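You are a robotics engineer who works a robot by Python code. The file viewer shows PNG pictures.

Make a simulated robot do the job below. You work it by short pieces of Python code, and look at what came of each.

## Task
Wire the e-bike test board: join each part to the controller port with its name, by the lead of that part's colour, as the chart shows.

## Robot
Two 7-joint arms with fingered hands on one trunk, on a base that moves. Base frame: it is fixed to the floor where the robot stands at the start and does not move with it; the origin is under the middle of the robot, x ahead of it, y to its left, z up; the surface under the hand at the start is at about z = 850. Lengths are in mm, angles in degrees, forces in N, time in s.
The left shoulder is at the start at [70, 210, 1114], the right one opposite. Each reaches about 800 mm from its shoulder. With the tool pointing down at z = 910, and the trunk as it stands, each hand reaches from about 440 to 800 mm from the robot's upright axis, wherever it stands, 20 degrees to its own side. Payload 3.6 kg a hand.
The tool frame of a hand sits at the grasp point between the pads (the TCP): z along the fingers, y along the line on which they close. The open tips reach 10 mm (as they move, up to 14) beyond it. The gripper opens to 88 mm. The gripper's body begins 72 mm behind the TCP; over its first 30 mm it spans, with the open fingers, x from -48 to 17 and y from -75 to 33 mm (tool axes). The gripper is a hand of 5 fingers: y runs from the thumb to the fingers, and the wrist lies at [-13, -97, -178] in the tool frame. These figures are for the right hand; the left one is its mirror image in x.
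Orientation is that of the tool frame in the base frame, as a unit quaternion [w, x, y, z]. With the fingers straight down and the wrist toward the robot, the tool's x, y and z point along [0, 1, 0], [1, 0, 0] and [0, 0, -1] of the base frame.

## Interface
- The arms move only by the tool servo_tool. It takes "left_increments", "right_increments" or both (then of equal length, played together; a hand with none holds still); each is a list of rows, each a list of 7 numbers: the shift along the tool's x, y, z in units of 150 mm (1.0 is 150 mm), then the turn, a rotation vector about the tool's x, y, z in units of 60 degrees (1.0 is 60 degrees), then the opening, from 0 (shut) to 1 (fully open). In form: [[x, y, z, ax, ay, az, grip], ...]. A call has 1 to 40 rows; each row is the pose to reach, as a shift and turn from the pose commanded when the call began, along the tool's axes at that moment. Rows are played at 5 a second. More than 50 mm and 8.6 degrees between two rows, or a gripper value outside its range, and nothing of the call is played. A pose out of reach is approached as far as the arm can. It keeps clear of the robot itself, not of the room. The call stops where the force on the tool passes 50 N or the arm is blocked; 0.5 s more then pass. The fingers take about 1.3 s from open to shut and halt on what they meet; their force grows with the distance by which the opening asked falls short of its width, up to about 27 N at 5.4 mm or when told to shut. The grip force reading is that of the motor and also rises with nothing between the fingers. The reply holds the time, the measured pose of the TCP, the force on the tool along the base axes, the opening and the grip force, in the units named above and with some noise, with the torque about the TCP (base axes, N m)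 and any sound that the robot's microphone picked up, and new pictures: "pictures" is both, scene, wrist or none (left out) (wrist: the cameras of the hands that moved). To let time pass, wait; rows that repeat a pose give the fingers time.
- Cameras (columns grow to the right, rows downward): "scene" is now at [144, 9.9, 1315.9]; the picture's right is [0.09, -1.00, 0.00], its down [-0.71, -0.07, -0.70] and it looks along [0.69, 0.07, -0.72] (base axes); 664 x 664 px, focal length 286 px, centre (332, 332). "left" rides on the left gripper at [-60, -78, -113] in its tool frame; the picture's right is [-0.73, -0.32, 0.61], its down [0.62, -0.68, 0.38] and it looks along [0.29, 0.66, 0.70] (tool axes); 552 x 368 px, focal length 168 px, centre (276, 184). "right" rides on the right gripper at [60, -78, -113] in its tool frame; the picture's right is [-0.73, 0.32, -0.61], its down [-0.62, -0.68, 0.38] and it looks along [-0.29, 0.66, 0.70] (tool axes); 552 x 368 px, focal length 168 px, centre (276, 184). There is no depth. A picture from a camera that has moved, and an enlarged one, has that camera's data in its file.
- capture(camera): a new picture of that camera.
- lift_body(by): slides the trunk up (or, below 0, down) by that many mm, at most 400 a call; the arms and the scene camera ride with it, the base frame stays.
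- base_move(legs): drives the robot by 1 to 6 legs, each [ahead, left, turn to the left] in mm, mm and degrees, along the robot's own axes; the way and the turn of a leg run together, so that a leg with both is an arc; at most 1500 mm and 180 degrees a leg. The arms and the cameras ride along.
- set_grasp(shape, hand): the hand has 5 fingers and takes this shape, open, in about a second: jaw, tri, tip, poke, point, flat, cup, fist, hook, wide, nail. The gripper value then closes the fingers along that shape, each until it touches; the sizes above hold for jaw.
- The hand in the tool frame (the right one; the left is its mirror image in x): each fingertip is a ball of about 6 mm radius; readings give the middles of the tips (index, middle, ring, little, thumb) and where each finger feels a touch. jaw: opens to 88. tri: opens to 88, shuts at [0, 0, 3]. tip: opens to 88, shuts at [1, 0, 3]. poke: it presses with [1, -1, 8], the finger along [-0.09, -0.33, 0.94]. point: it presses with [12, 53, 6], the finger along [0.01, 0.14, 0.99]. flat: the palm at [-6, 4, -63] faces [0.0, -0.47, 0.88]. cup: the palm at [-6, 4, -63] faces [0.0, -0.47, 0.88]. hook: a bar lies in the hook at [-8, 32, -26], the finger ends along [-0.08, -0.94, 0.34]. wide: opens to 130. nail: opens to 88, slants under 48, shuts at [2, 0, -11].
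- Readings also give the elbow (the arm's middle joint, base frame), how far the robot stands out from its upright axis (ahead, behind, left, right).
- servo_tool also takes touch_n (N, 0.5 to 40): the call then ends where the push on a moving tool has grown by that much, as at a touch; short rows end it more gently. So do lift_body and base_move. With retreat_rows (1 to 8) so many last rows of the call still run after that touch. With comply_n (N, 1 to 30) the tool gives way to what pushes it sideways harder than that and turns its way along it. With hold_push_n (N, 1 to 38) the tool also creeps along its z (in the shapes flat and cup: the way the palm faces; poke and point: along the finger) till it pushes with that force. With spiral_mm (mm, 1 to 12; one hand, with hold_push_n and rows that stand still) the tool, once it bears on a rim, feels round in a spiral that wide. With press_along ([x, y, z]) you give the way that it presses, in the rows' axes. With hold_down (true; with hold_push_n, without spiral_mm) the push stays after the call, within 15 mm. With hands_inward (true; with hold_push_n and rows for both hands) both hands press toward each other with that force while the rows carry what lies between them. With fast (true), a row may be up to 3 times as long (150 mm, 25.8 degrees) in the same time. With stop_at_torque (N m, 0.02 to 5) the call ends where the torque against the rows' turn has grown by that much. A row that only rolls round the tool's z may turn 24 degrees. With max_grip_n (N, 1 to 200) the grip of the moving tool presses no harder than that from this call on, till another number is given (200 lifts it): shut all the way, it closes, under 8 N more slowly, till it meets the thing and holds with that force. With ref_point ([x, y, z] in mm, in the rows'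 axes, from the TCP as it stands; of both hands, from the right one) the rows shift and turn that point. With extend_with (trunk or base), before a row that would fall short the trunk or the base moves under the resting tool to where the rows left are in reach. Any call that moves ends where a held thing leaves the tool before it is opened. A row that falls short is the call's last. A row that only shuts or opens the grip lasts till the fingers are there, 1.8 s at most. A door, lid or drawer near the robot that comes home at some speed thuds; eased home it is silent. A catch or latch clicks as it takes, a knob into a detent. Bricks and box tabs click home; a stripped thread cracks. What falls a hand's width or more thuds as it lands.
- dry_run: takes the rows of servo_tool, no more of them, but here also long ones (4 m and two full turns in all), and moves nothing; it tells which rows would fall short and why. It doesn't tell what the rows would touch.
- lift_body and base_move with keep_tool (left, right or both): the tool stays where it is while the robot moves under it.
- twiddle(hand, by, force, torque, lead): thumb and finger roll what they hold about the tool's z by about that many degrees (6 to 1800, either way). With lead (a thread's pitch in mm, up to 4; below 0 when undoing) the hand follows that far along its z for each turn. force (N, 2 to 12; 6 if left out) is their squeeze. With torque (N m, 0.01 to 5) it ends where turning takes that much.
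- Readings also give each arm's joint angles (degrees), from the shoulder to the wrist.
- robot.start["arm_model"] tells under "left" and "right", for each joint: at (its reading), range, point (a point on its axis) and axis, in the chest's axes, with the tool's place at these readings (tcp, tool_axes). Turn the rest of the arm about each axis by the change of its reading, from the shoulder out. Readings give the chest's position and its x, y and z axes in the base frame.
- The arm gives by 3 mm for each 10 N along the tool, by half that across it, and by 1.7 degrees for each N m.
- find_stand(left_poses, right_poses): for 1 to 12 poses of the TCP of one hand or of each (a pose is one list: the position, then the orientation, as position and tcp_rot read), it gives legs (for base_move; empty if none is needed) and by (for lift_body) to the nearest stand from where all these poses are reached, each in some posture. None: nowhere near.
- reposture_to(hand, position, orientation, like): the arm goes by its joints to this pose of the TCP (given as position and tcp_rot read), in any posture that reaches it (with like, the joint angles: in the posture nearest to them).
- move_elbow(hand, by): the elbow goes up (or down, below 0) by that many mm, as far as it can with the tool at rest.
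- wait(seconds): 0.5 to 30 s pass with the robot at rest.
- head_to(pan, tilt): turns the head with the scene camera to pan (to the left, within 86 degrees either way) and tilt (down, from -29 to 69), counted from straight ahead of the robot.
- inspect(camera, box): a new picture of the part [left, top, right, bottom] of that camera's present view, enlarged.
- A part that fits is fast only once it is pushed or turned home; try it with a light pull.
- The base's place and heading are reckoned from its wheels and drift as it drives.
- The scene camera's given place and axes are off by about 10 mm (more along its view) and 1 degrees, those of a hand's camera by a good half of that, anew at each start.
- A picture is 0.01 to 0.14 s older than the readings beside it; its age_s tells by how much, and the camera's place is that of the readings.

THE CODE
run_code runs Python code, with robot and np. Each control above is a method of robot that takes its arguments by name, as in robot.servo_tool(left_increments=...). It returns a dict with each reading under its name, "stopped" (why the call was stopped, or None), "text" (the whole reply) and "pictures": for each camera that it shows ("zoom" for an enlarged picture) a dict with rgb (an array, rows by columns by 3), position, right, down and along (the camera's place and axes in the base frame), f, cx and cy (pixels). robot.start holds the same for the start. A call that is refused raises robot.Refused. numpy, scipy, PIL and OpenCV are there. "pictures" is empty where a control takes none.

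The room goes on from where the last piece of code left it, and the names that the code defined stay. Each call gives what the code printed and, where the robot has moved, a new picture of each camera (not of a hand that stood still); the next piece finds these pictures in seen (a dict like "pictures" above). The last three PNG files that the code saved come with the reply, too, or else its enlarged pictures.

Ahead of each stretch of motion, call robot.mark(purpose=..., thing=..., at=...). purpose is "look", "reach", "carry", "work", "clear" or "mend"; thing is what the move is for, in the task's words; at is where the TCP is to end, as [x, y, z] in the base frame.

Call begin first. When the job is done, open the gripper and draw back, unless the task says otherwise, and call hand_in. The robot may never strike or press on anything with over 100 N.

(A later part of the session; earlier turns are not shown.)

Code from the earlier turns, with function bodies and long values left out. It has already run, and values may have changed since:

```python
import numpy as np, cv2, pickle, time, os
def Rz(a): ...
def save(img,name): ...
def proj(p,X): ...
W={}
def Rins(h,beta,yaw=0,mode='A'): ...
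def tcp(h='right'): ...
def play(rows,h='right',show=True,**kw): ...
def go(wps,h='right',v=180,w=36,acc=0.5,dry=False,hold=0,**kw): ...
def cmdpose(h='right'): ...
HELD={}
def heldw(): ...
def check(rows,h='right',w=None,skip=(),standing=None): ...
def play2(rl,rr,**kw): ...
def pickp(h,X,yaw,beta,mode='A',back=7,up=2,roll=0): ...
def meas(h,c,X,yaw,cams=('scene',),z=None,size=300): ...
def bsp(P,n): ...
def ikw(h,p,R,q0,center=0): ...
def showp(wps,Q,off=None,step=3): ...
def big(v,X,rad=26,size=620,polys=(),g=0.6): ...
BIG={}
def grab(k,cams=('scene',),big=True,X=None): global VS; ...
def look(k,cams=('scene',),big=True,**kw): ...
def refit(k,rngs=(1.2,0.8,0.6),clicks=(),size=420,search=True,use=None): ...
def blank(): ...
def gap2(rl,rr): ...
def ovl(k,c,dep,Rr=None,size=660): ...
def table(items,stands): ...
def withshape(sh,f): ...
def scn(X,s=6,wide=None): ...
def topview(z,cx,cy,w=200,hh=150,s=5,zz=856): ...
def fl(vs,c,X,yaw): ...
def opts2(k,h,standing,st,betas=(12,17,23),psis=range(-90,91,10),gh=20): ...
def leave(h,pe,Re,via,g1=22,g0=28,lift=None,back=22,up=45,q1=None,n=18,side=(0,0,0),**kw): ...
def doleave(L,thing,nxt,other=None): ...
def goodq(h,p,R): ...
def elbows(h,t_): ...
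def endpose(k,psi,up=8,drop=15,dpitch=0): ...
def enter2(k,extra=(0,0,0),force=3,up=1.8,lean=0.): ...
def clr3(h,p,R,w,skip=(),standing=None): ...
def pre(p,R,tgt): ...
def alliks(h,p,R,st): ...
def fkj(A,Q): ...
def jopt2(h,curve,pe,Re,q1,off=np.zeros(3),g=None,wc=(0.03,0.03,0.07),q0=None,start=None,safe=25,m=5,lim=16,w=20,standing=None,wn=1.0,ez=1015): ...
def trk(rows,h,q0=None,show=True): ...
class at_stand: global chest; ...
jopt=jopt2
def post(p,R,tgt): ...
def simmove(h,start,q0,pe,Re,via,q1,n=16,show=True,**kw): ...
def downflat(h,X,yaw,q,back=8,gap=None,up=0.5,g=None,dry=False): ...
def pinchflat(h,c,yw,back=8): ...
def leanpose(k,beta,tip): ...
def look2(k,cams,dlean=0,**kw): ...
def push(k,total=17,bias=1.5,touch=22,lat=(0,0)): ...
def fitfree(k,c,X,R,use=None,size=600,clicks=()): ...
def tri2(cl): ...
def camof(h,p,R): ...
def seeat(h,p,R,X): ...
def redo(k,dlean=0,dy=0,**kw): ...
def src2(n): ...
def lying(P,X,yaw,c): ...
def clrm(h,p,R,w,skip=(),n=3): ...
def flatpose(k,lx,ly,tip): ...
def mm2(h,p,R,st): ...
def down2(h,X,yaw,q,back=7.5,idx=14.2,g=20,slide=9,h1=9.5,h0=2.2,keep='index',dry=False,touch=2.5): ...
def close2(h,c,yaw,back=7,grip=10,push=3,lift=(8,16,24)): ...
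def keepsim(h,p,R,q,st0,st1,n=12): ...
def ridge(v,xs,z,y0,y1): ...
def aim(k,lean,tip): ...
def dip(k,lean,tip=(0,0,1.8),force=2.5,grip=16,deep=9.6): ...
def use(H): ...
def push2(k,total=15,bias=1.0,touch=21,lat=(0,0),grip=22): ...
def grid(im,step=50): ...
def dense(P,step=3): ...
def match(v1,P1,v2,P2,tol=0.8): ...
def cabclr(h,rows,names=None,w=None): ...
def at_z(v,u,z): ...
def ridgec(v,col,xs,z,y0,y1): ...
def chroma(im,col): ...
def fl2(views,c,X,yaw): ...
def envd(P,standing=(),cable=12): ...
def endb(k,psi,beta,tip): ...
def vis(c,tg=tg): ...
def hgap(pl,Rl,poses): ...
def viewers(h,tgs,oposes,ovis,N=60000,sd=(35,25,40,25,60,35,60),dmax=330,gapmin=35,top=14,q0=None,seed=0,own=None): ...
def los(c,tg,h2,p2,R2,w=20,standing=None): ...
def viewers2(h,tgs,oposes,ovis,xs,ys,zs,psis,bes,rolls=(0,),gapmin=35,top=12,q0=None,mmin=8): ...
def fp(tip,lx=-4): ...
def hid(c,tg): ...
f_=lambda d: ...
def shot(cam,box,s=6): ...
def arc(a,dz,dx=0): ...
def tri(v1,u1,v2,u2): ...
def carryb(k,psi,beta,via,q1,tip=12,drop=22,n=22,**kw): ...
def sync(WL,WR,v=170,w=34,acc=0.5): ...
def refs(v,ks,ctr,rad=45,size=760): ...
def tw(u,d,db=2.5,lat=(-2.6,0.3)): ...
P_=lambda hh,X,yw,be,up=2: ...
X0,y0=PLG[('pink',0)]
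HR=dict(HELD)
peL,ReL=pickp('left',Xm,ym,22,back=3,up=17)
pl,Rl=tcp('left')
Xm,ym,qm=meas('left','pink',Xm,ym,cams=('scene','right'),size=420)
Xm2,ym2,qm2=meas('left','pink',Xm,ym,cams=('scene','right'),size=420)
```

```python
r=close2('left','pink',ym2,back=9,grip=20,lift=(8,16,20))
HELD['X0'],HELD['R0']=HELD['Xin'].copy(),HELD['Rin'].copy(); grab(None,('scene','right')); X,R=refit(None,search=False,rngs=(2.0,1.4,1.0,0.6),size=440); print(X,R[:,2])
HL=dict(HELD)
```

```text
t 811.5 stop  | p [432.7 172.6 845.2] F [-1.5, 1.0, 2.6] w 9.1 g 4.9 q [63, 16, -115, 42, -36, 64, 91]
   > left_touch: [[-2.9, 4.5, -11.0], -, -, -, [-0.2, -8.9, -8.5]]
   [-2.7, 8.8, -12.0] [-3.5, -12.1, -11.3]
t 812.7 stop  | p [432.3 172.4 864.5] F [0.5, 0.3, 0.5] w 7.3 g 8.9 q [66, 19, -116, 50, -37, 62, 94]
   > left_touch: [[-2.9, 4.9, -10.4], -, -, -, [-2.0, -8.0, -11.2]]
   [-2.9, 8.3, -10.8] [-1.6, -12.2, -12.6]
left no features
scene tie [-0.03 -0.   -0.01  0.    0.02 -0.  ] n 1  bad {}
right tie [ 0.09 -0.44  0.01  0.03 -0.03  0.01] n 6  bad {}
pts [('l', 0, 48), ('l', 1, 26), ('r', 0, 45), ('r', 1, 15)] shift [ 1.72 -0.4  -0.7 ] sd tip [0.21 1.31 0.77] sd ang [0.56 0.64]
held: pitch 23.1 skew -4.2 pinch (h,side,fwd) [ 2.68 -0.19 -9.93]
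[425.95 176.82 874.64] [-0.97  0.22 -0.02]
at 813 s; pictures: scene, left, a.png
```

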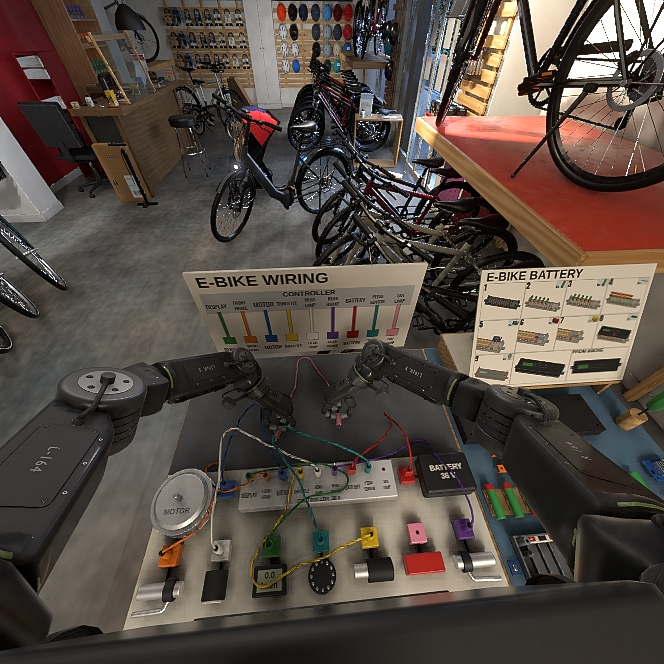

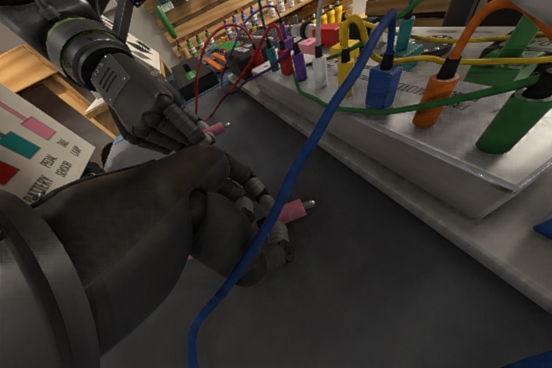

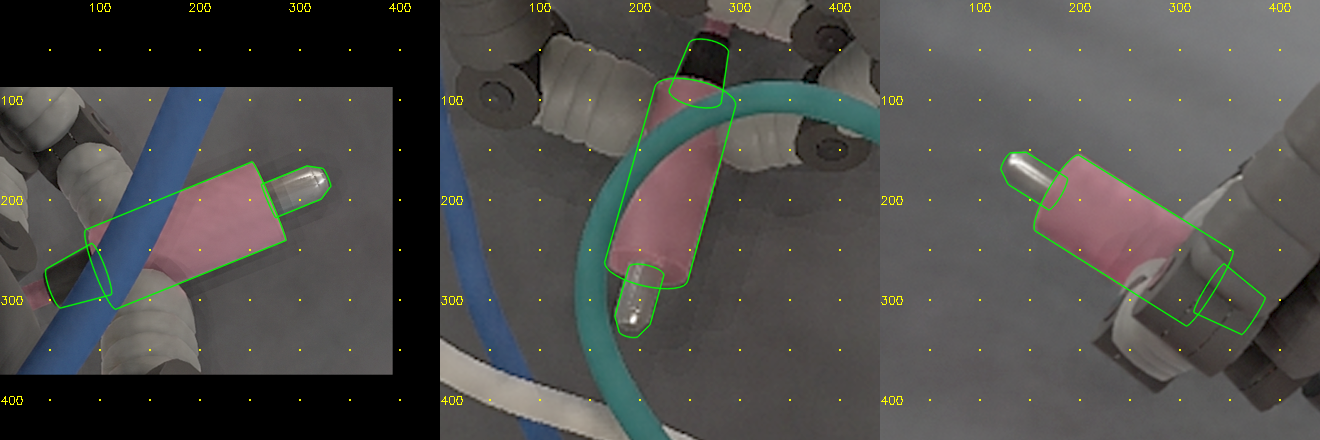

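```python
use(HR)
for ps in (20,24,28,32):
    for be in (28,31,34):
        pe,Re=endb('c_pink',ps,be,(0,0,-9.4)); print(ps,be,clr3('right',pe,Re,9),end=' '); cabclr('right',[(pe,Re,0.1)],names=('purple','red','teal'))
peC,ReC=endb('c_pink',24,31,(0,0,2)); peC2,_=endb('c_pink',24,31,(0,0,34))
VW=viewers2('left',[W['c_pink']+[0,0,4]],[(peC,ReC),(peC2,ReC)],[(peC,ReC)],(170,200,230),(-40,-10,20),(965,990,1015),(-20,0,15),(15,25,35),gapmin=25,top=14,q0=np.array([3,40,-98,115,-80,-55,19.]))
blank()
```

```text
20 28 [(1.2, 'p_red', 20), (4.1, 'c_teal', 4), (11.8, 'p_purple', 69)] cables [(0.2, 'red', 'row', 0, 'sph', 20, [307.0, -114.0, 928.0]), (3.6, 'purple', 'row', 0, 'sph', 68, [228.0, -201.0, 944.0]), (12.4, 'teal', 'row', 0, 'sph', 4, [315.0, -27.0, 932.0])]
20 31 [(2.4, 'p_red', 20), (2.7, 'c_teal', 4), (14.2, 'p_purple', 69)] cables [(0.5, 'red', 'row', 0, 'sph', 20, [307.0, -114.0, 928.0]), (9.8, 'purple', 'row', 0, 'sph', 68, [231.0, -200.0, 945.0]), (10.6, 'teal', 'row', 0, 'sph', 34, [315.0, -27.0, 932.0])]
20 34 [(1.4, 'c_teal', 4), (3.9, 'p_red', 20), (14.7, 'ctrl', 13)] cables [(0.2, 'red', 'row', 0, 'sph', 21, [309.0, -114.0, 932.0]), (7.6, 'purple', 'row', 0, 'sph', 69, [220.0, -201.0, 941.0]), (8.4, 'teal', 'row', 0, 'sph', 34, [315.0, -27.0, 932.0])]
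24 28 [(0.4, 'p_red', 21), (5.7, 'c_teal', 4), (13.5, 'batt', 69)] cables [(-1.6, 'red', 'row', 0, 'sph', 21, [307.0, -114.0, 928.0]), (3.1, 'purple', 'row', 0, 'sph', 68, [231.0, -200.0, 945.0]), (13.7, 'teal', 'row', 0, 'sph', 4, [315.0, -27.0, 932.0])]
24 31 [(1.8, 'p_red', 21), (4.2, 'c_teal', 4), (14.8, 'ctrl', 13)] cables [(-1.9, 'red', 'row', 0, 'sph', 21, [309.0, -114.0, 932.0]), (7.5, 'purple', 'row', 0, 'sph', 70, [243.0, -198.0, 946.0]), (12.3, 'teal', 'row', 0, 'sph', 34, [315.0, -27.0, 932.0])]
24 34 [(2.7, 'c_teal', 4), (3.5, 'p_red', 21), (14.7, 'ctrl', 13)] cables [(-1.8, 'red', 'row', 0, 'sph', 21, [309.0, -114.0, 932.0]), (4.4, 'purple', 'row', 0, 'sph', 69, [235.0, -199.0, 945.0]), (10.1, 'teal', 'row', 0, 'sph', 34, [315.0, -27.0, 932.0])]
28 28 [(-0.5, 'p_red', 21), (5.7, 'batt', 69), (7.3, 'c_teal', 4)] cables [(-3.9, 'red', 'row', 0, 'sph', 21, [307.0, -114.0, 928.0]), (2.9, 'purple', 'row', 0, 'sph', 67, [259.0, -195.0, 947.0]), (15.2, 'teal', 'row', 0, 'sph', 4, [315.0, -27.0, 932.0])]
28 31 [(1.4, 'p_red', 21), (5.8, 'c_teal', 4), (9.2, 'batt', 69)] cables [(-3.9, 'red', 'row', 0, 'sph', 21, [309.0, -114.0, 932.0]), (2.2, 'purple', 'row', 0, 'sph', 71, [259.0, -195.0, 947.0]), (13.9, 'teal', 'row', 0, 'sph', 4, [315.0, -27.0, 932.0])]
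28 34 [(3.4, 'p_red', 21), (4.2, 'c_teal', 4), (13.7, 'batt', 69)] cables [(-2.9, 'red', 'row', 0, 'sph', 21, [309.0, -114.0, 932.0]), (0.5, 'purple', 'row', 0, 'sph', 70, [251.0, -197.0, 947.0]), (11.8, 'teal', 'row', 0, 'sph', 34, [315.0, -27.0, 932.0])]
32 28 [(-0.8, 'batt', 69), (-0.7, 'p_red', 21), (9.0, 'c_teal', 4)] cables [(-5.9, 'red', 'row', 0, 'sph', 21, [309.0, -114.0, 932.0]), (-2.8, 'purple', 'row', 0, 'sph', 71, [263.0, -194.0, 946.0]), (16.7, 'teal', 'row', 0, 'sph', 4, [315.0, -27.0, 932.0])]
32 31 [(1.6, 'p_red', 21), (4.6, 'batt', 69), (7.4, 'c_teal', 4)] cables [(-4.8, 'red', 'row', 0, 'sph', 21, [309.0, -114.0, 932.0]), (-3.6, 'purple', 'row', 0, 'sph', 71, [266.0, -193.0, 945.0]), (15.3, 'teal', 'row', 0, 'sph', 4, [315.0, -27.0, 932.0])]
32 34 [(4.0, 'p_red', 21), (5.8, 'c_teal', 4), (10.4, 'batt', 69)] cables [(-4.7, 'purple', 'row', 0, 'sph', 70, [263.0, -194.0, 946.0]), (-3.5, 'red', 'row', 0, 'sph', 21, [311.0, -114.0, 935.0]), (13.5, 'teal', 'row', 0, 'sph', 34, [315.0, -27.0, 932.0])]
187
0 227 (230, -40, 965, -20, 15, 0) [140.0, 76.0, 936.0] bear 141 el 9 [22.0] gap 30 clr 43 m 28 [12, 28, -93, 116, -62, -35, -4]
1 232 (230, -40, 990, -20, 15, 0) [140.0, 76.0, 961.0] bear 141 el 15 [18.0] gap 31 clr 57 m 23 [12, 28, -92, 121, -55, -37, -11]
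2 234 (230, -40, 965, -20, 25, 0) [137.0, 77.0, 958.0] bear 141 el 14 [19.0] gap 30 clr 45 m 23 [15, 27, -93, 121, -40, -39, -15]
3 240 (230, -40, 965, -20, 35, 0) [137.0, 77.0, 981.0] bear 141 el 19 [14.0] gap 27 clr 47 m 20 [20, 26, -93, 124, -22, -46, -20]
4 240 (230, -40, 1015, -20, 15, 0) [140.0, 76.0, 986.0] bear 141 el 21 [12.0] gap 30 clr 72 m 18 [13, 28, -92, 126, -50, -39, -18]
5 242 (230, -40, 990, -20, 25, 0) [137.0, 77.0, 983.0] bear 141 el 20 [13.0] gap 31 clr 68 m 18 [16, 27, -92, 126, -36, -43, -20]
6 246 (230, -10, 965, -20, 15, 0) [140.0, 106.0, 936.0] bear 136 el 8 [20.0] gap 44 clr 39 m 25 [12, 34, -93, 119, -65, -34, 0]
7 249 (230, -40, 990, -20, 35, 0) [137.0, 77.0, 1006.0] bear 141 el 25 [9.0] gap 29 clr 70 m 15 [20, 26, -92, 129, -19, -50, -24]
8 250 (230, -10, 965, 0, 15, 0) [105.0, 68.0, 936.0] bear 148 el 8 [15.0] gap 33 clr 42 m 30 [-5, 24, -83, 114, -75, -47, -3]
9 251 (200, -40, 965, -20, 15, 0) [110.0, 76.0, 936.0] bear 145 el 8 [19.0] gap 58 clr 36 m 27 [7, 28, -94, 117, -66, -36, -5]
10 251 (230, -40, 1015, -20, 25, 0) [137.0, 77.0, 1008.0] bear 141 el 25 [8.0] gap 30 clr 91 m 14 [16, 27, -91, 130, -31, -47, -25]
11 251 (230, -10, 990, -20, 15, 0) [140.0, 106.0, 961.0] bear 136 el 14 [18.0] gap 43 clr 63 m 20 [13, 34, -93, 124, -59, -36, -7]
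12 253 (230, -10, 965, -20, 25, 0) [137.0, 107.0, 958.0] bear 136 el 13 [19.0] gap 44 clr 41 m 20 [16, 33, -93, 124, -43, -38, -12]
13 255 (200, -40, 990, -20, 15, 0) [110.0, 76.0, 961.0] bear 145 el 13 [20.0] gap 58 clr 61 m 22 [8, 28, -93, 122, -60, -38, -12]
at 813 s; pictures: a.png
```

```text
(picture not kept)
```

```python
n=24
use(HR); XR=heldw()[0]; peC,ReC=endb('c_pink',22,31,(0,0,12)); qC=goodq('right',peC,ReC)
WR=carryb('c_pink',22,31,[[455,10,950],[440,-20,1040],[370,-55,1050],[316,-63,1020]],qC,tip=12,drop=25,n=n,wc=(0.05,0.06,0.06))
use(HL); XL=heldw()[0]; peV=np.array([222,-28,985.]); ReV=Rz(-18)@Rins('left',20,0); qV=ikw('left',peV,ReV,np.array([12,28,-92,121,-50,-37,-11.]),center=8); print(qV[0].round(),qV[1],qV[2])
WL,QL=jopt('left',bsp([XL,[428,140,885],[445,135,960],[425,120,1060],[340,70,1075],[250,10,1040],peV+ReV@HELD['X']],n+1),peV,ReV,qV[0],HELD['X'],0,wc=(0.05,0.06,0.06)); showp(WL,QL,None,3)
rl,rr=sync(WL,WR,v=160,w=32)
check(rl,'left'); trk(rl,'left'); cabclr('left',rl); check(rr,'right'); trk(rr,'right'); cabclr('right',rr); gap2(rl,rr)
for a,b in list(zip(rl,rr))[::2]:
    xa=a[0]+a[1]@HL['X']; xb=b[0]+b[1]@HR['X']; print(xa.round(),(a[1]@HL['R'][:,2]).round(1),xb.round(),(b[1]@HR['R'][:,2]).round(1),round(np.linalg.norm(xa-xb)))
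blank()
```

```text
goal q 27 [45, 66, -108, 117, -108, -18, 82] [41, 67, -104, 117, -111, -16, 83]
right goal [  39.   70.  -99.  122. -109.  -12.   81.] 0.0 22
   [449.  15. 928.] z [-0.2  0.  -1. ] [52, 28, -76, 72, -80, 61, 122]
   [448.   3. 967.] z [-0.1  0.  -1. ] [54, 36, -76, 86, -85, 57, 126]
   [ 439.  -12. 1006.] z [ 0.1  0.1 -1. ] [55, 45, -74, 100, -90, 52, 128]
   [ 416.  -29. 1035.] z [ 0.2  0.1 -1. ] [53, 54, -73, 113, -93, 46, 127]
   [ 383.  -46. 1042.] z [ 0.4  0.2 -0.9] [49, 63, -73, 123, -95, 38, 122]
   [ 353.  -56. 1025.] z [ 0.5  0.2 -0.9] [42, 70, -75, 128, -100, 26, 114]
   [330. -60. 991.] z [ 0.6  0.3 -0.7] [33, 72, -79, 128, -110, 9, 103]
   [316. -62. 956.] z [ 0.8  0.3 -0.5] [26, 70, -84, 122, -121, -8, 92]
[  8.  30. -89. 124. -49. -38. -17.] 1.4703190240097236e-06 20.072271067293755
   [433. 141. 914.] z [-0.2 -0.1 -1. ] [68, 26, -110, 64, -36, 53, 88]
   [440. 134. 970.] z [-0.  -0.3 -1. ] [70, 36, -104, 79, -36, 46, 80]
   [ 425.  121. 1024.] z [ 0.1 -0.5 -0.9] [68, 45, -97, 95, -35, 37, 72]
   [ 391.  102. 1060.] z [ 0.3 -0.6 -0.8] [63, 52, -92, 110, -35, 27, 63]
   [ 347.   72. 1066.] z [ 0.4 -0.6 -0.6] [57, 53, -92, 121, -41, 14, 56]
   [ 302.   38. 1051.] z [ 0.5 -0.6 -0.5] [51, 49, -97, 128, -50, -2, 47]
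   [ 262.    8. 1022.] z [ 0.7 -0.6 -0.4] [43, 42, -104, 129, -57, -22, 34]
   [225. -15. 990.] z [ 0.9 -0.4 -0.3] [34, 31, -111, 126, -56, -46, 12]
rows 22 clear [(22.8, 'table', 13, 0), (58.6, 'p_yellow', 13, 21), (61.1, 'p_teal', 69, 17)] | dry: every row is in reach 
rows 22 err 0.0 margins [19, 22, 26, 29, 32, 35, 38, 42, 46, 38, 31, 25, 20, 17, 15, 15, 15, 17, 18, 19, 20, 20] end [32, 25, -113, 124, -52, -56, 3] min elbow z 1091 max step 10
cables [(-4.2, 'blue', 'row', 0, 'sph', 22, [456.0, 206.0, 919.0]), (25.2, 'white', 'row', 0, 'sph', 69, [399.0, 261.0, 974.0]), (41.4, 'green', 'row', 15, 'sph', 69, [223.0, 150.0, 955.0]), (47.7, 'teal', 'row', 16, 'sph', 69, [220.0, 89.0, 964.0]), (62.5, 'yellow', 'row', 21, 'sph', 13, [197.0, -9.0, 919.0]), (91.7, 'red', 'row', 16, 'sph', 17, [320.0, 6.0, 940.0]), (92.0, 'purple', 'row', 16, 'sph', 17, [316.0, 45.0, 932.0])]
rows 22 clear [(6.2, 'c_teal', 4, 21), (36.7, 'table', 13, 0), (137.1, 'c_red', 2, 7)] | dry: every row is in reach 
rows 22 err 0.0 margins [16, 18, 20, 22, 24, 26, 28, 30, 32, 35, 29, 23, 19, 16, 15, 15, 17, 19, 21, 24, 26, 27] end [25, 67, -86, 117, -127, -11, 96] min elbow z 1158 max step 7
cables [(-3.9, 'purple', 'row', 20, 'sph', 69, [231.0, -200.0, 945.0]), (4.2, 'red', 'row', 21, 'sph', 19, [318.0, -114.0, 945.0]), (8.7, 'teal', 'row', 21, 'sph', 4, [315.0, -27.0, 932.0]), (61.8, 'green', 'row', 21, 'sph', 5, [298.0, 18.0, 898.0]), (78.6, 'yellow', 'row', 21, 'sph', 12, [197.0, -9.0, 919.0]), (110.8, 'white', 'row', 21, 'sph', 8, [316.0, 83.0, 938.0]), (132.6, 'blue', 'row', 0, 'sph', 8, [435.0, 202.0, 930.0])]
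hands gap 36
[426. 172. 877.] [-1.   0.2 -0. ] [444.  24. 891.] [-1.  -0.  -0.1] 150
[430. 149. 901.] [-1.   0.2 -0.2] [448.  18. 916.] [-1.  -0.  -0.2] 133
[438. 136. 944.] [-0.9  0.2 -0.3] [449.   9. 949.] [-0.9 -0.1 -0.3] 128
[436. 130. 990.] [-0.9  0.1 -0.5] [446.  -2. 981.] [-0.9 -0.1 -0.5] 132
[ 418.  118. 1032.] [-0.8  0.  -0.7] [ 434.  -15. 1012.] [-0.8 -0.1 -0.6] 135
[ 381.   95. 1061.] [-0.6 -0.  -0.8] [ 408.  -33. 1036.] [-0.7 -0.1 -0.7] 133
[ 333.   61. 1061.] [-0.5 -0.1 -0.9] [ 373.  -49. 1037.] [-0.6 -0.1 -0.8] 120
[ 288.   27. 1041.] [-0.3 -0.2 -0.9] [ 344.  -58. 1013.] [-0.5 -0.  -0.9] 106
[ 253.    3. 1015.] [-0.1 -0.2 -1. ] [326. -61. 983.] [-0.3 -0.  -1. ] 102
[228. -13. 992.] [ 0.  -0.1 -1. ] [317. -62. 956.] [-0.1 -0.  -1. ] 108
[215. -21. 979.] [ 0.1  0.  -1. ] [316. -62. 934.] [-0.1 -0.  -1. ] 118
at 813 s; pictures: scene, a.png
```

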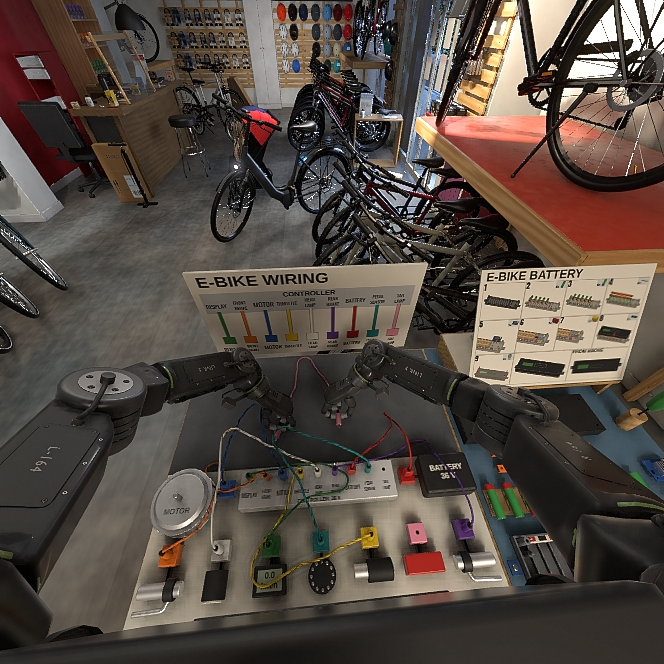

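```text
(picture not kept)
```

```python
use(HR); peC,ReC=endb('c_pink',20,31,(0,0,10)); qC=goodq('right',peC,ReC)
WR=carryb('c_pink',20,31,[[455,10,950],[440,-20,1040],[370,-55,1050],[316,-63,1020]],qC,tip=10,drop=27,n=n,wc=(0.05,0.06,0.06))
rl,rr=sync(WL,WR,v=160,w=32); cabclr('right',rr); gap2(rl,rr); trk(rr,'right')
robot.mark(purpose='carry',thing='pink lead to the TAIL LAMP controller port',at=[float(x) for x in peC])
r=play2(rl,rr,max_grip_n=20)
use(HR); look('c_pink',('scene','left'),size=440,search=False,rngs=(2.0,1.4,1.0,0.6))
```

```text
goal q 26 [44, 66, -108, 118, -102, -19, 75] [39, 66, -103, 118, -104, -17, 77]
right goal [ 36.  70. -96. 123. -99. -13.  72.] 0.0 21
   [449.  15. 928.] z [-0.2  0.1 -1. ] [51, 28, -74, 71, -78, 61, 118]
   [448.   3. 967.] z [-0.1  0.1 -1. ] [52, 36, -73, 85, -81, 57, 119]
   [ 439.  -12. 1006.] z [ 0.1  0.1 -1. ] [52, 44, -71, 98, -84, 53, 119]
   [ 417.  -29. 1035.] z [ 0.2  0.2 -1. ] [50, 54, -69, 111, -86, 47, 116]
   [ 382.  -47. 1043.] z [ 0.4  0.2 -0.9] [45, 63, -68, 121, -87, 39, 110]
   [ 349.  -57. 1028.] z [ 0.5  0.3 -0.8] [37, 70, -69, 128, -91, 27, 101]
   [328. -61. 993.] z [ 0.6  0.3 -0.7] [28, 72, -73, 128, -100, 11, 91]
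   [316. -62. 956.] z [ 0.8  0.3 -0.5] [19, 70, -77, 123, -111, -7, 80]
cables [(-0.1, 'purple', 'row', 20, 'sph', 69, [228.0, -201.0, 944.0]), (4.1, 'red', 'row', 21, 'sph', 19, [316.0, -114.0, 942.0]), (7.1, 'teal', 'row', 21, 'sph', 4, [315.0, -27.0, 932.0]), (60.0, 'green', 'row', 21, 'sph', 6, [298.0, 18.0, 898.0]), (76.8, 'yellow', 'row', 21, 'sph', 12, [197.0, -9.0, 919.0]), (109.3, 'white', 'row', 21, 'sph', 8, [316.0, 83.0, 938.0]), (132.7, 'blue', 'row', 0, 'sph', 8, [432.0, 202.0, 932.0])]
hands gap 35
rows 22 err 0.0 margins [16, 18, 19, 21, 23, 25, 27, 30, 32, 35, 31, 25, 21, 17, 16, 15, 17, 19, 21, 24, 26, 26] end [21, 67, -82, 118, -120, -10, 88] min elbow z 1158 max step 8
t 818.5 stop  | p [221.9 -27.9 984.7] F [0.3, -0.2, -0.3] w 6.0 g 8.9 q [33, 25, -115, 124, -52, -57, 4]
   > left_touch: [[-4.1, 4.4, -9.8], -, -, -, [-1.9, -7.7, -10.4]]
t 818.5 stop  | p [325.3 -56.6 931.9] F [-0.4, -0.3, -0.7] w 6.9 g 19.7 q [24, 67, -86, 118, -115, -12, 84]
   > right_touch: [[3.2, 4.7, -11.6], -, -, -, [3.2, -6.4, -12.3]]
right tie [-0.34  0.64  0.48 -0.01 -0.09 -0.1 ] n 14 hole bad {}
scene tie [-0.04  0.01  0.05  0.    0.02 -0.01] n 3  bad {}
left tie [-0.07  0.95 -1.43 -0.09  0.06  0.09] n 7 hole bad {}
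pts [('r', 0, 41), ('r', 1, 26), ('l', 0, 46), ('l', 1, 26)] shift [0.06 0.06 0.03] sd tip [0.26 0.21 0.17] sd ang [0.55 0.59]
held: pitch 26.2 skew -1.1 pinch (h,side,fwd) [ 2.25 -0.   -8.9 ]
TIP-HOLE [-1.07  2.37  7.68] lean xy deg [-4.87 -0.13] wide
at 818 s; pictures: scene, right, left, a.png
```

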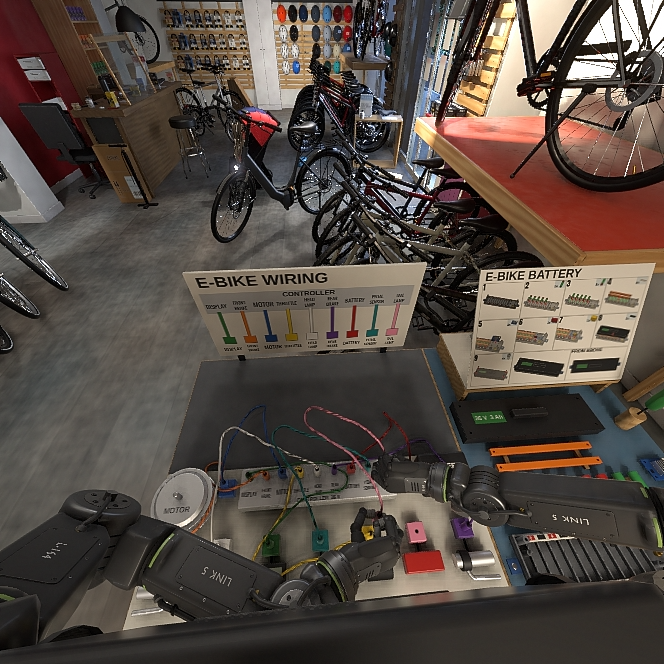

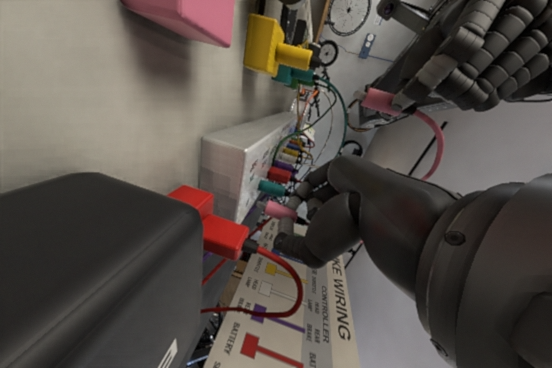

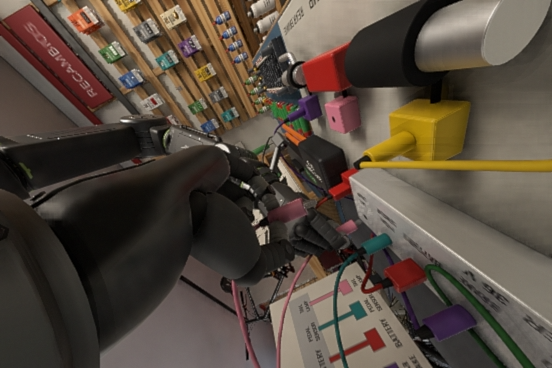

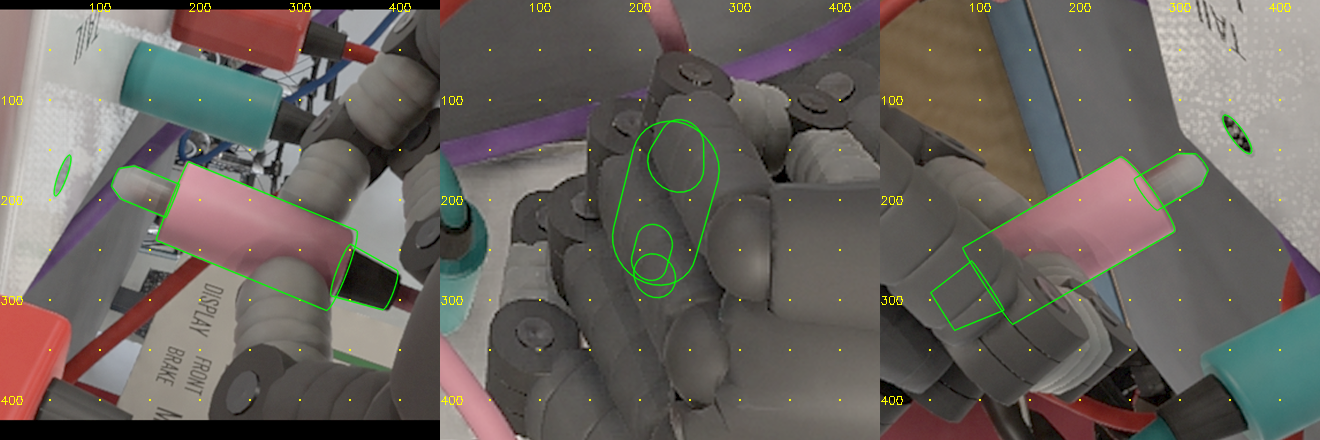

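```python
HR=dict(HELD); k='c_pink'
pe,Re=aim(k,(-4.0,-1.0),(0,0,2.2)); print(clr3('right',pe-[0,0,11.6],Re,9))
robot.mark(purpose='work',thing='pink plug into the TAIL LAMP controller port',at=[float(x) for x in pe-[0,0,11.6]])
r=go([(pe,Re,0)],'right',v=40,w=20,acc=0.2,hold=1,max_grip_n=20)
look2(k,('left',),size=560,rngs=(2.0,1.4,1.0,0.6))
```

```text
[(3.5, 'c_teal', 4), (3.6, 'p_red', 20), (14.2, 'p_purple', 69)]
t 819.2 stop  | p [326.  -58.4 927.3] F [-0.4, 0.6, -0.1] w 6.8 g 19.8 q [24, 66, -86, 117, -115, -13, 83]
   > right_touch: [[2.7, 4.3, -10.5], -, -, -, [2.3, -7.4, -12.1]]
right tie [ 0.22  1.16  0.73 -0.11 -0.15 -0.01] n 10  bad {}
left tie [-0.    0.98 -1.54 -0.08  0.06  0.08] n 8 hole bad {}
pts [('r', 0, 43), ('r', 1, 24), ('l', 0, 44), ('l', 1, 25)] shift [-0.04 -0.07  0.19] sd tip [0.48 0.36 0.23] sd ang [0.57 0.61]
held: pitch 26.6 skew -2.1 pinch (h,side,fwd) [ 2.26  0.08 -8.31]
TIP-HOLE [ 1.06 -0.96  3.56] lean xy deg [-3.07 -2.01] wide
at 819 s; pictures: scene, right, a.png
```

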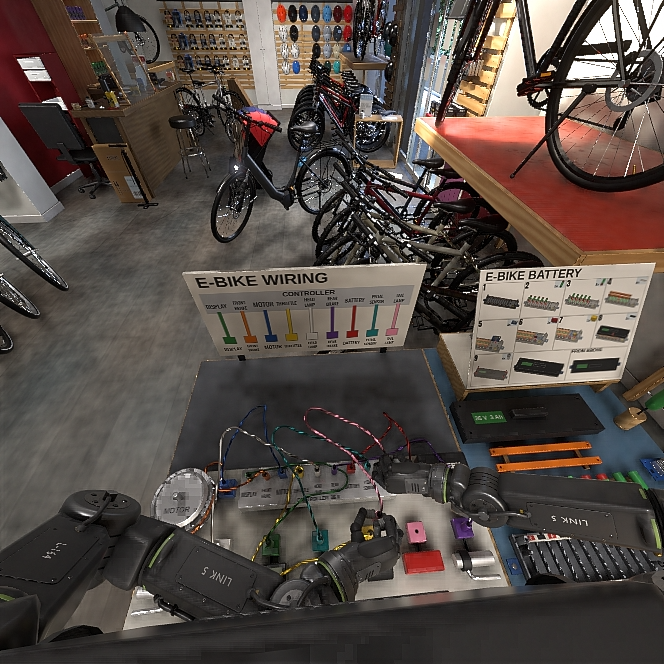

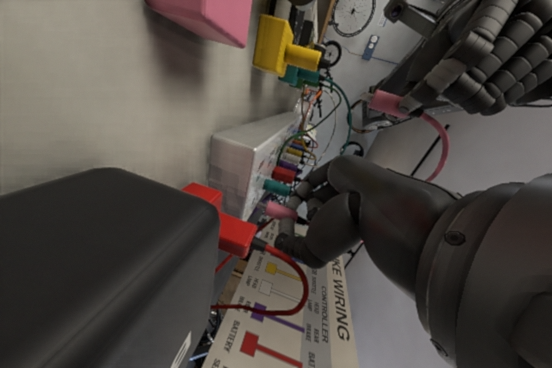

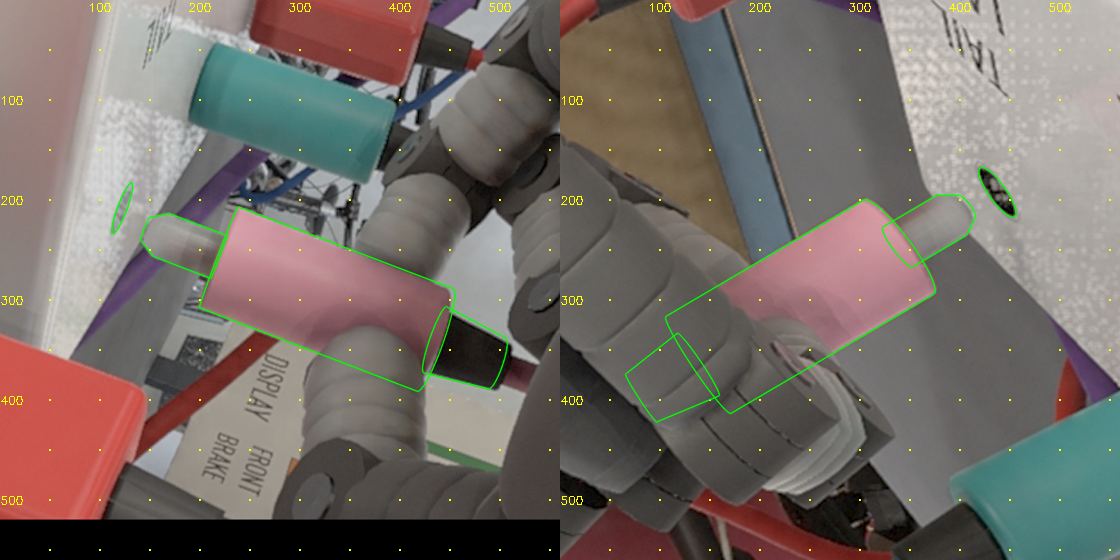

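```python
a=refs(VS[0],['c_teal','c_red'],W[k]+[0,8,10],rad=30,size=700)
b=big(VS[0],W[k]+[0,0,2],rad=10,size=700,g=1.4)
u=proj(VS[0],W[k]); M=BIG['right']; uu=M[:,:2]@u+M[:,2]; cv2.circle(b,(int(uu[0]),int(uu[1])),3,(0,255,0),-1)
save(np.hstack([a,b]),'a')
```

```text
at 819 s; pictures: a.png
```

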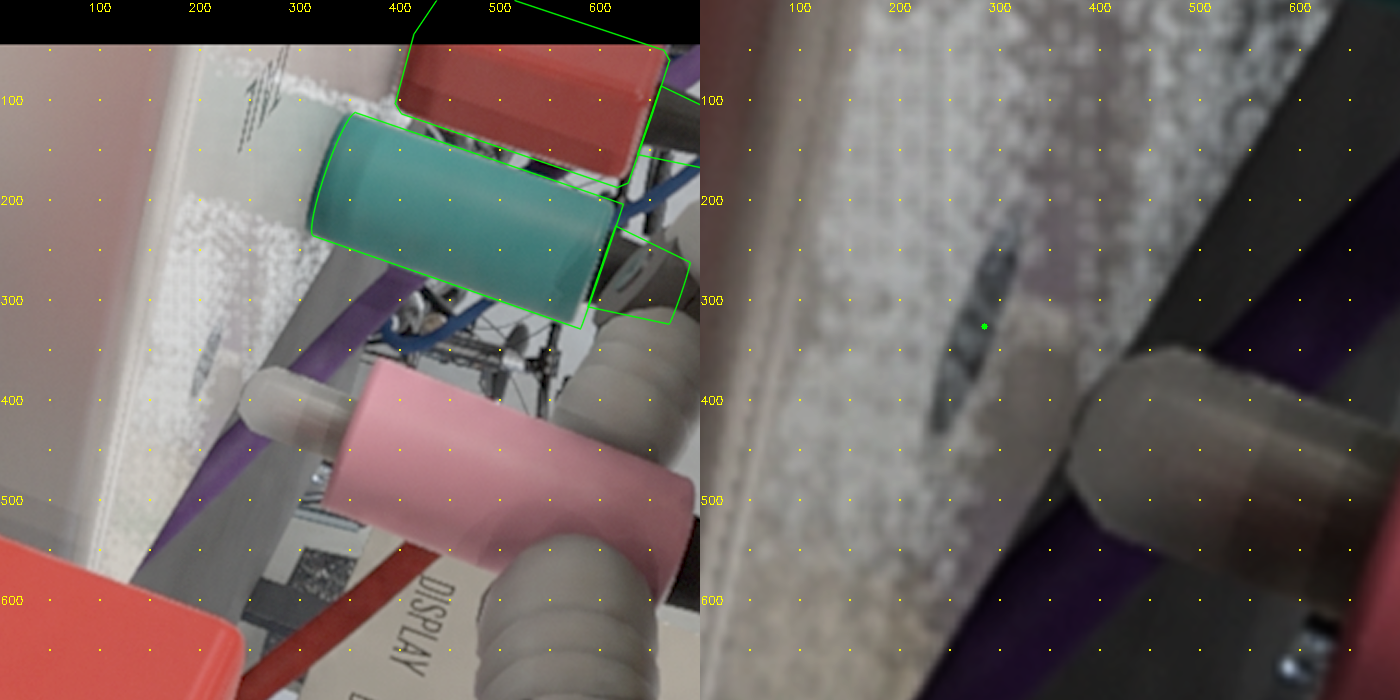

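```python
p,R=cmdpose('right'); r=play([(p+[-1.05,0.95,-1.6],R,0)]*2,'right',max_grip_n=20)
look2(k,('left',),size=560,rngs=(2.0,1.4,1.0,0.6))
```

```text
t 819.8 stop  | p [325.3 -59.  925.3] F [-0.1, -0.1, -0.6] w 6.8 g 20.0 q [24, 66, -86, 116, -115, -13, 83]
   > right_touch: [[2.8, 5.7, -10.9], -, -, -, [2.1, -7.0, -12.0]]
right tie [-0.27  0.44 -0.4  -0.07 -0.18 -0.05] n 10  bad {}
left tie [-0.06  0.9  -1.48 -0.08  0.06  0.1 ] n 8 hole bad {}
pts [('r', 0, 43), ('r', 1, 26), ('l', 0, 43), ('l', 1, 23)] shift [-0.1  -0.15  0.05] sd tip [0.48 0.36 0.23] sd ang [0.59 0.62]
held: pitch 26.5 skew -2.2 pinch (h,side,fwd) [ 2.23  0.02 -8.35]
TIP-HOLE [ 0.27 -0.73  1.98] lean xy deg [-3.02 -2.09] wide
at 820 s; pictures: scene, a.png
```

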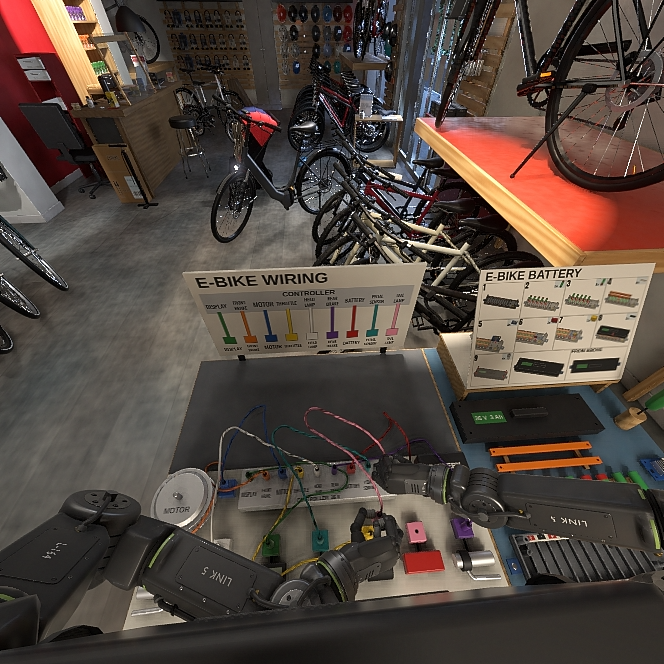

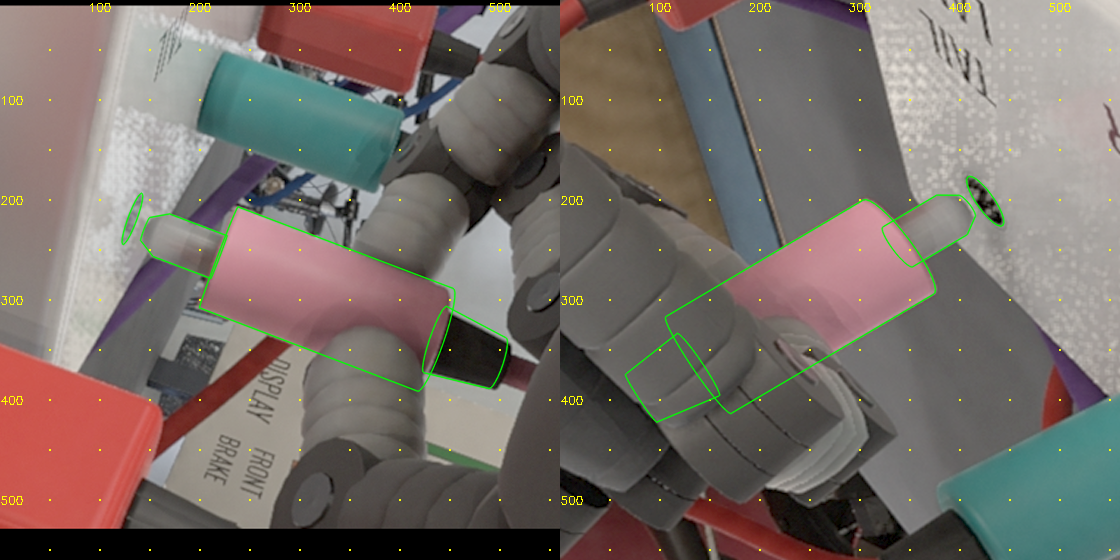

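```python
p,R=cmdpose('right'); z0=tcp('right')[0][2]
r=play([(p+[-0.3,0.65,-0.8],R,0),(p+[-0.3,0.65,-2.8],R,0),(p+[-0.45,0.55,-5],R,0),(p+[-0.6,0.4,-7.2],R,0),(p+[-0.8,0.25,-9.4],R,0)],'right',touch_n=3,max_grip_n=16); print('went',z0-tcp('right')[0][2])
look2(k,('left',),size=560,rngs=(2.0,1.4,1.0,0.6))
```

```text
t 821.2 stop stopped in row 5 (right hand): the force on the tool changed by as much as  | p [325.9 -57.8 919.9] F [-0.3, -1.3, -0.6] w 6.7 g 15.7 q [24, 65, -86, 116, -115, -13, 83]
   > right_touch: [[2.6, 5.7, -10.0], -, -, -, [2.6, -6.9, -10.8]]
went 5.399999999999977
right tie [-1.59  0.63 -0.32 -0.08 -0.13 -0.07] n 10 hole bad {}
left tie [ 0.1   1.06 -1.12 -0.01  0.09  0.07] n 6  bad {}
pts [('r', 0, 43), ('r', 1, 20), ('l', 0, 43), ('l', 1, 12)] shift [ 0.04 -0.01  0.15] sd tip [0.28 0.24 0.21] sd ang [0.68 0.74]
held: pitch 24.9 skew -2.5 pinch (h,side,fwd) [ 2.73  0.38 -8.81]
TIP-HOLE [-0.32  0.42 -3.22] lean xy deg [-4.48 -2.9 ] wide
at 821 s; pictures: scene, right, a.png
```

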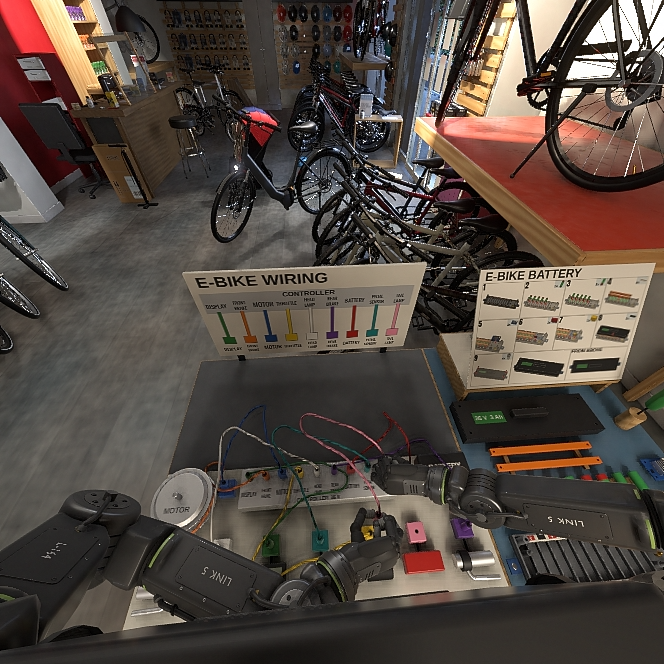

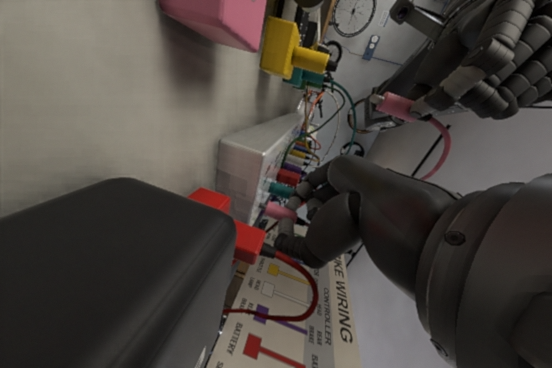

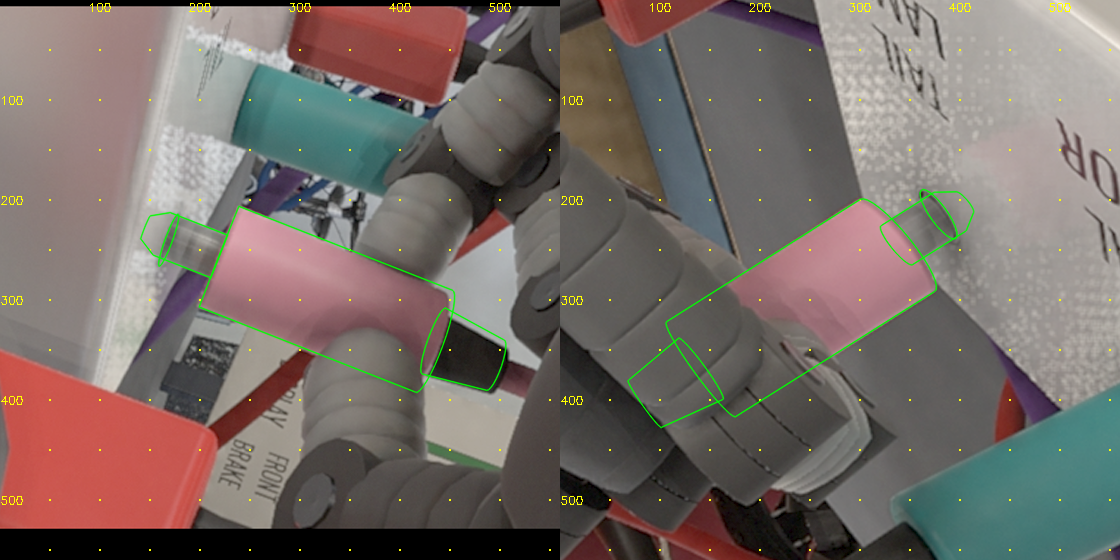

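```python
p,R=cmdpose('right'); z0=tcp('right')[0][2]
r=play([(p+[-1.2,-0.8,-0.6],R,0),(p+[-2.3,-1.5,-1.6],R,0),(p+[-2.5,-1.6,-3.5],R,0),(p+[-2.5,-1.6,-5.5],R,0),(p+[-2.5,-1.6,-7.5],R,0)],'right',touch_n=6.5,max_grip_n=18); print('went',z0-tcp('right')[0][2])
look2(k,('left',),size=560,rngs=(2.0,1.4,1.0,0.6))
```

```text
t 823.0 stop stopped in row 5 (right hand): the force on the tool changed by as much as  | p [323.3 -58.6 918.5] F [0.6, 2.0, 1.2] w 7.0 g 17.9 q [24, 66, -87, 115, -116, -14, 83]
   > right_touch: [[2.8, 4.7, -9.0], -, -, -, [1.8, -7.7, -10.8]]
went 1.3999999999999773
right tie [-0.83 -0.15  0.76 -0.04 -0.06 -0.01] n 8  bad {}
left tie [ 0.03  0.48 -1.79 -0.05  0.03  0.13] n 7 hole bad {}
pts [('r', 0, 47), ('r', 1, 19), ('l', 0, 42), ('l', 1, 6)] shift [-0.01 -0.07  0.35] sd tip [0.57 0.45 0.28] sd ang [0.68 0.8 ]
held: pitch 30.6 skew -1.6 pinch (h,side,fwd) [ 2.51  0.18 -8.19]
TIP-HOLE [ 0.33 -0.51 -4.54] lean xy deg [ 0.51 -0.08] wide
at 823 s; pictures: scene, a.png
```

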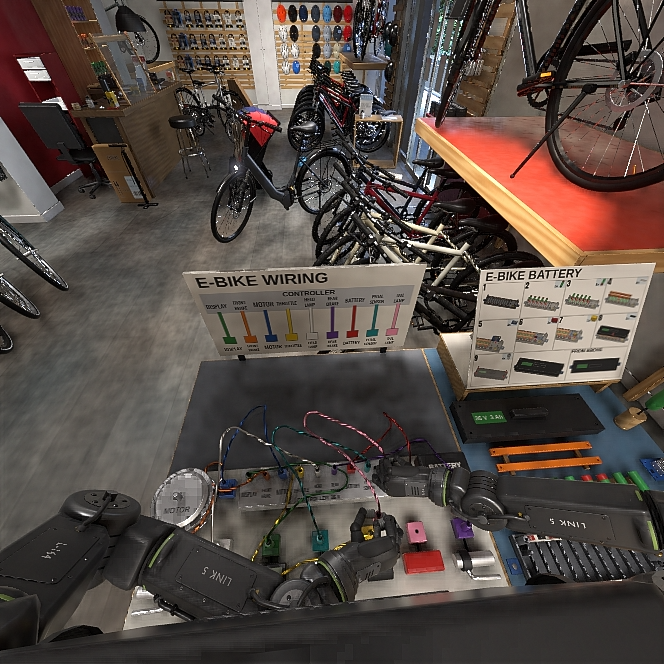

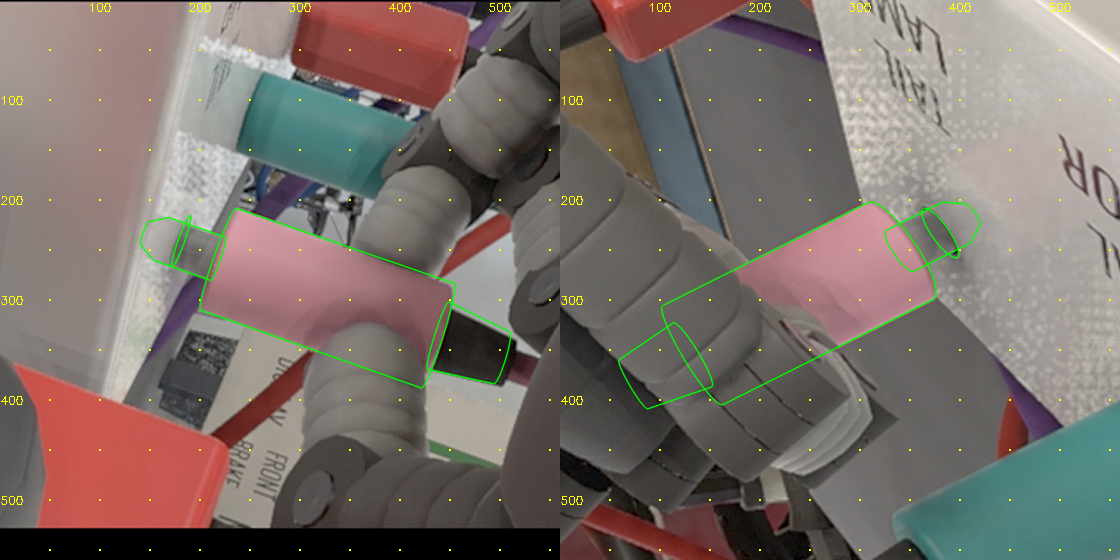

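```python
ok=push2(k,total=14,bias=0.4,touch=21,lat=(0.1,0.1),grip=22); print('snap',ok)
grab(k,('left',)); ovl(k,'pink',9.6)
```

```text
t 824.8 stop  | p [321.4 -58.3 909.7] F [-0.6, -0.6, 18.9] w 7.0 g 22.0 q [25, 64, -88, 113, -117, -15, 84]
   > right_touch: [[3.2, 6.3, -9.3], -, -, -, [1.5, -6.9, -10.2]]
   > heard: snap
went 8.8 [3.5, 8.8, -10.9] [-0.5, -9.5, -13.5]
snap True
right tie [-0.12  0.11  0.75 -0.04 -0.1   0.01] n 4  bad {}
left tie [ 0.47  0.6  -2.55 -0.04  0.06  0.01] n 5  bad {}
at 825 s; pictures: scene, right, a.png
```

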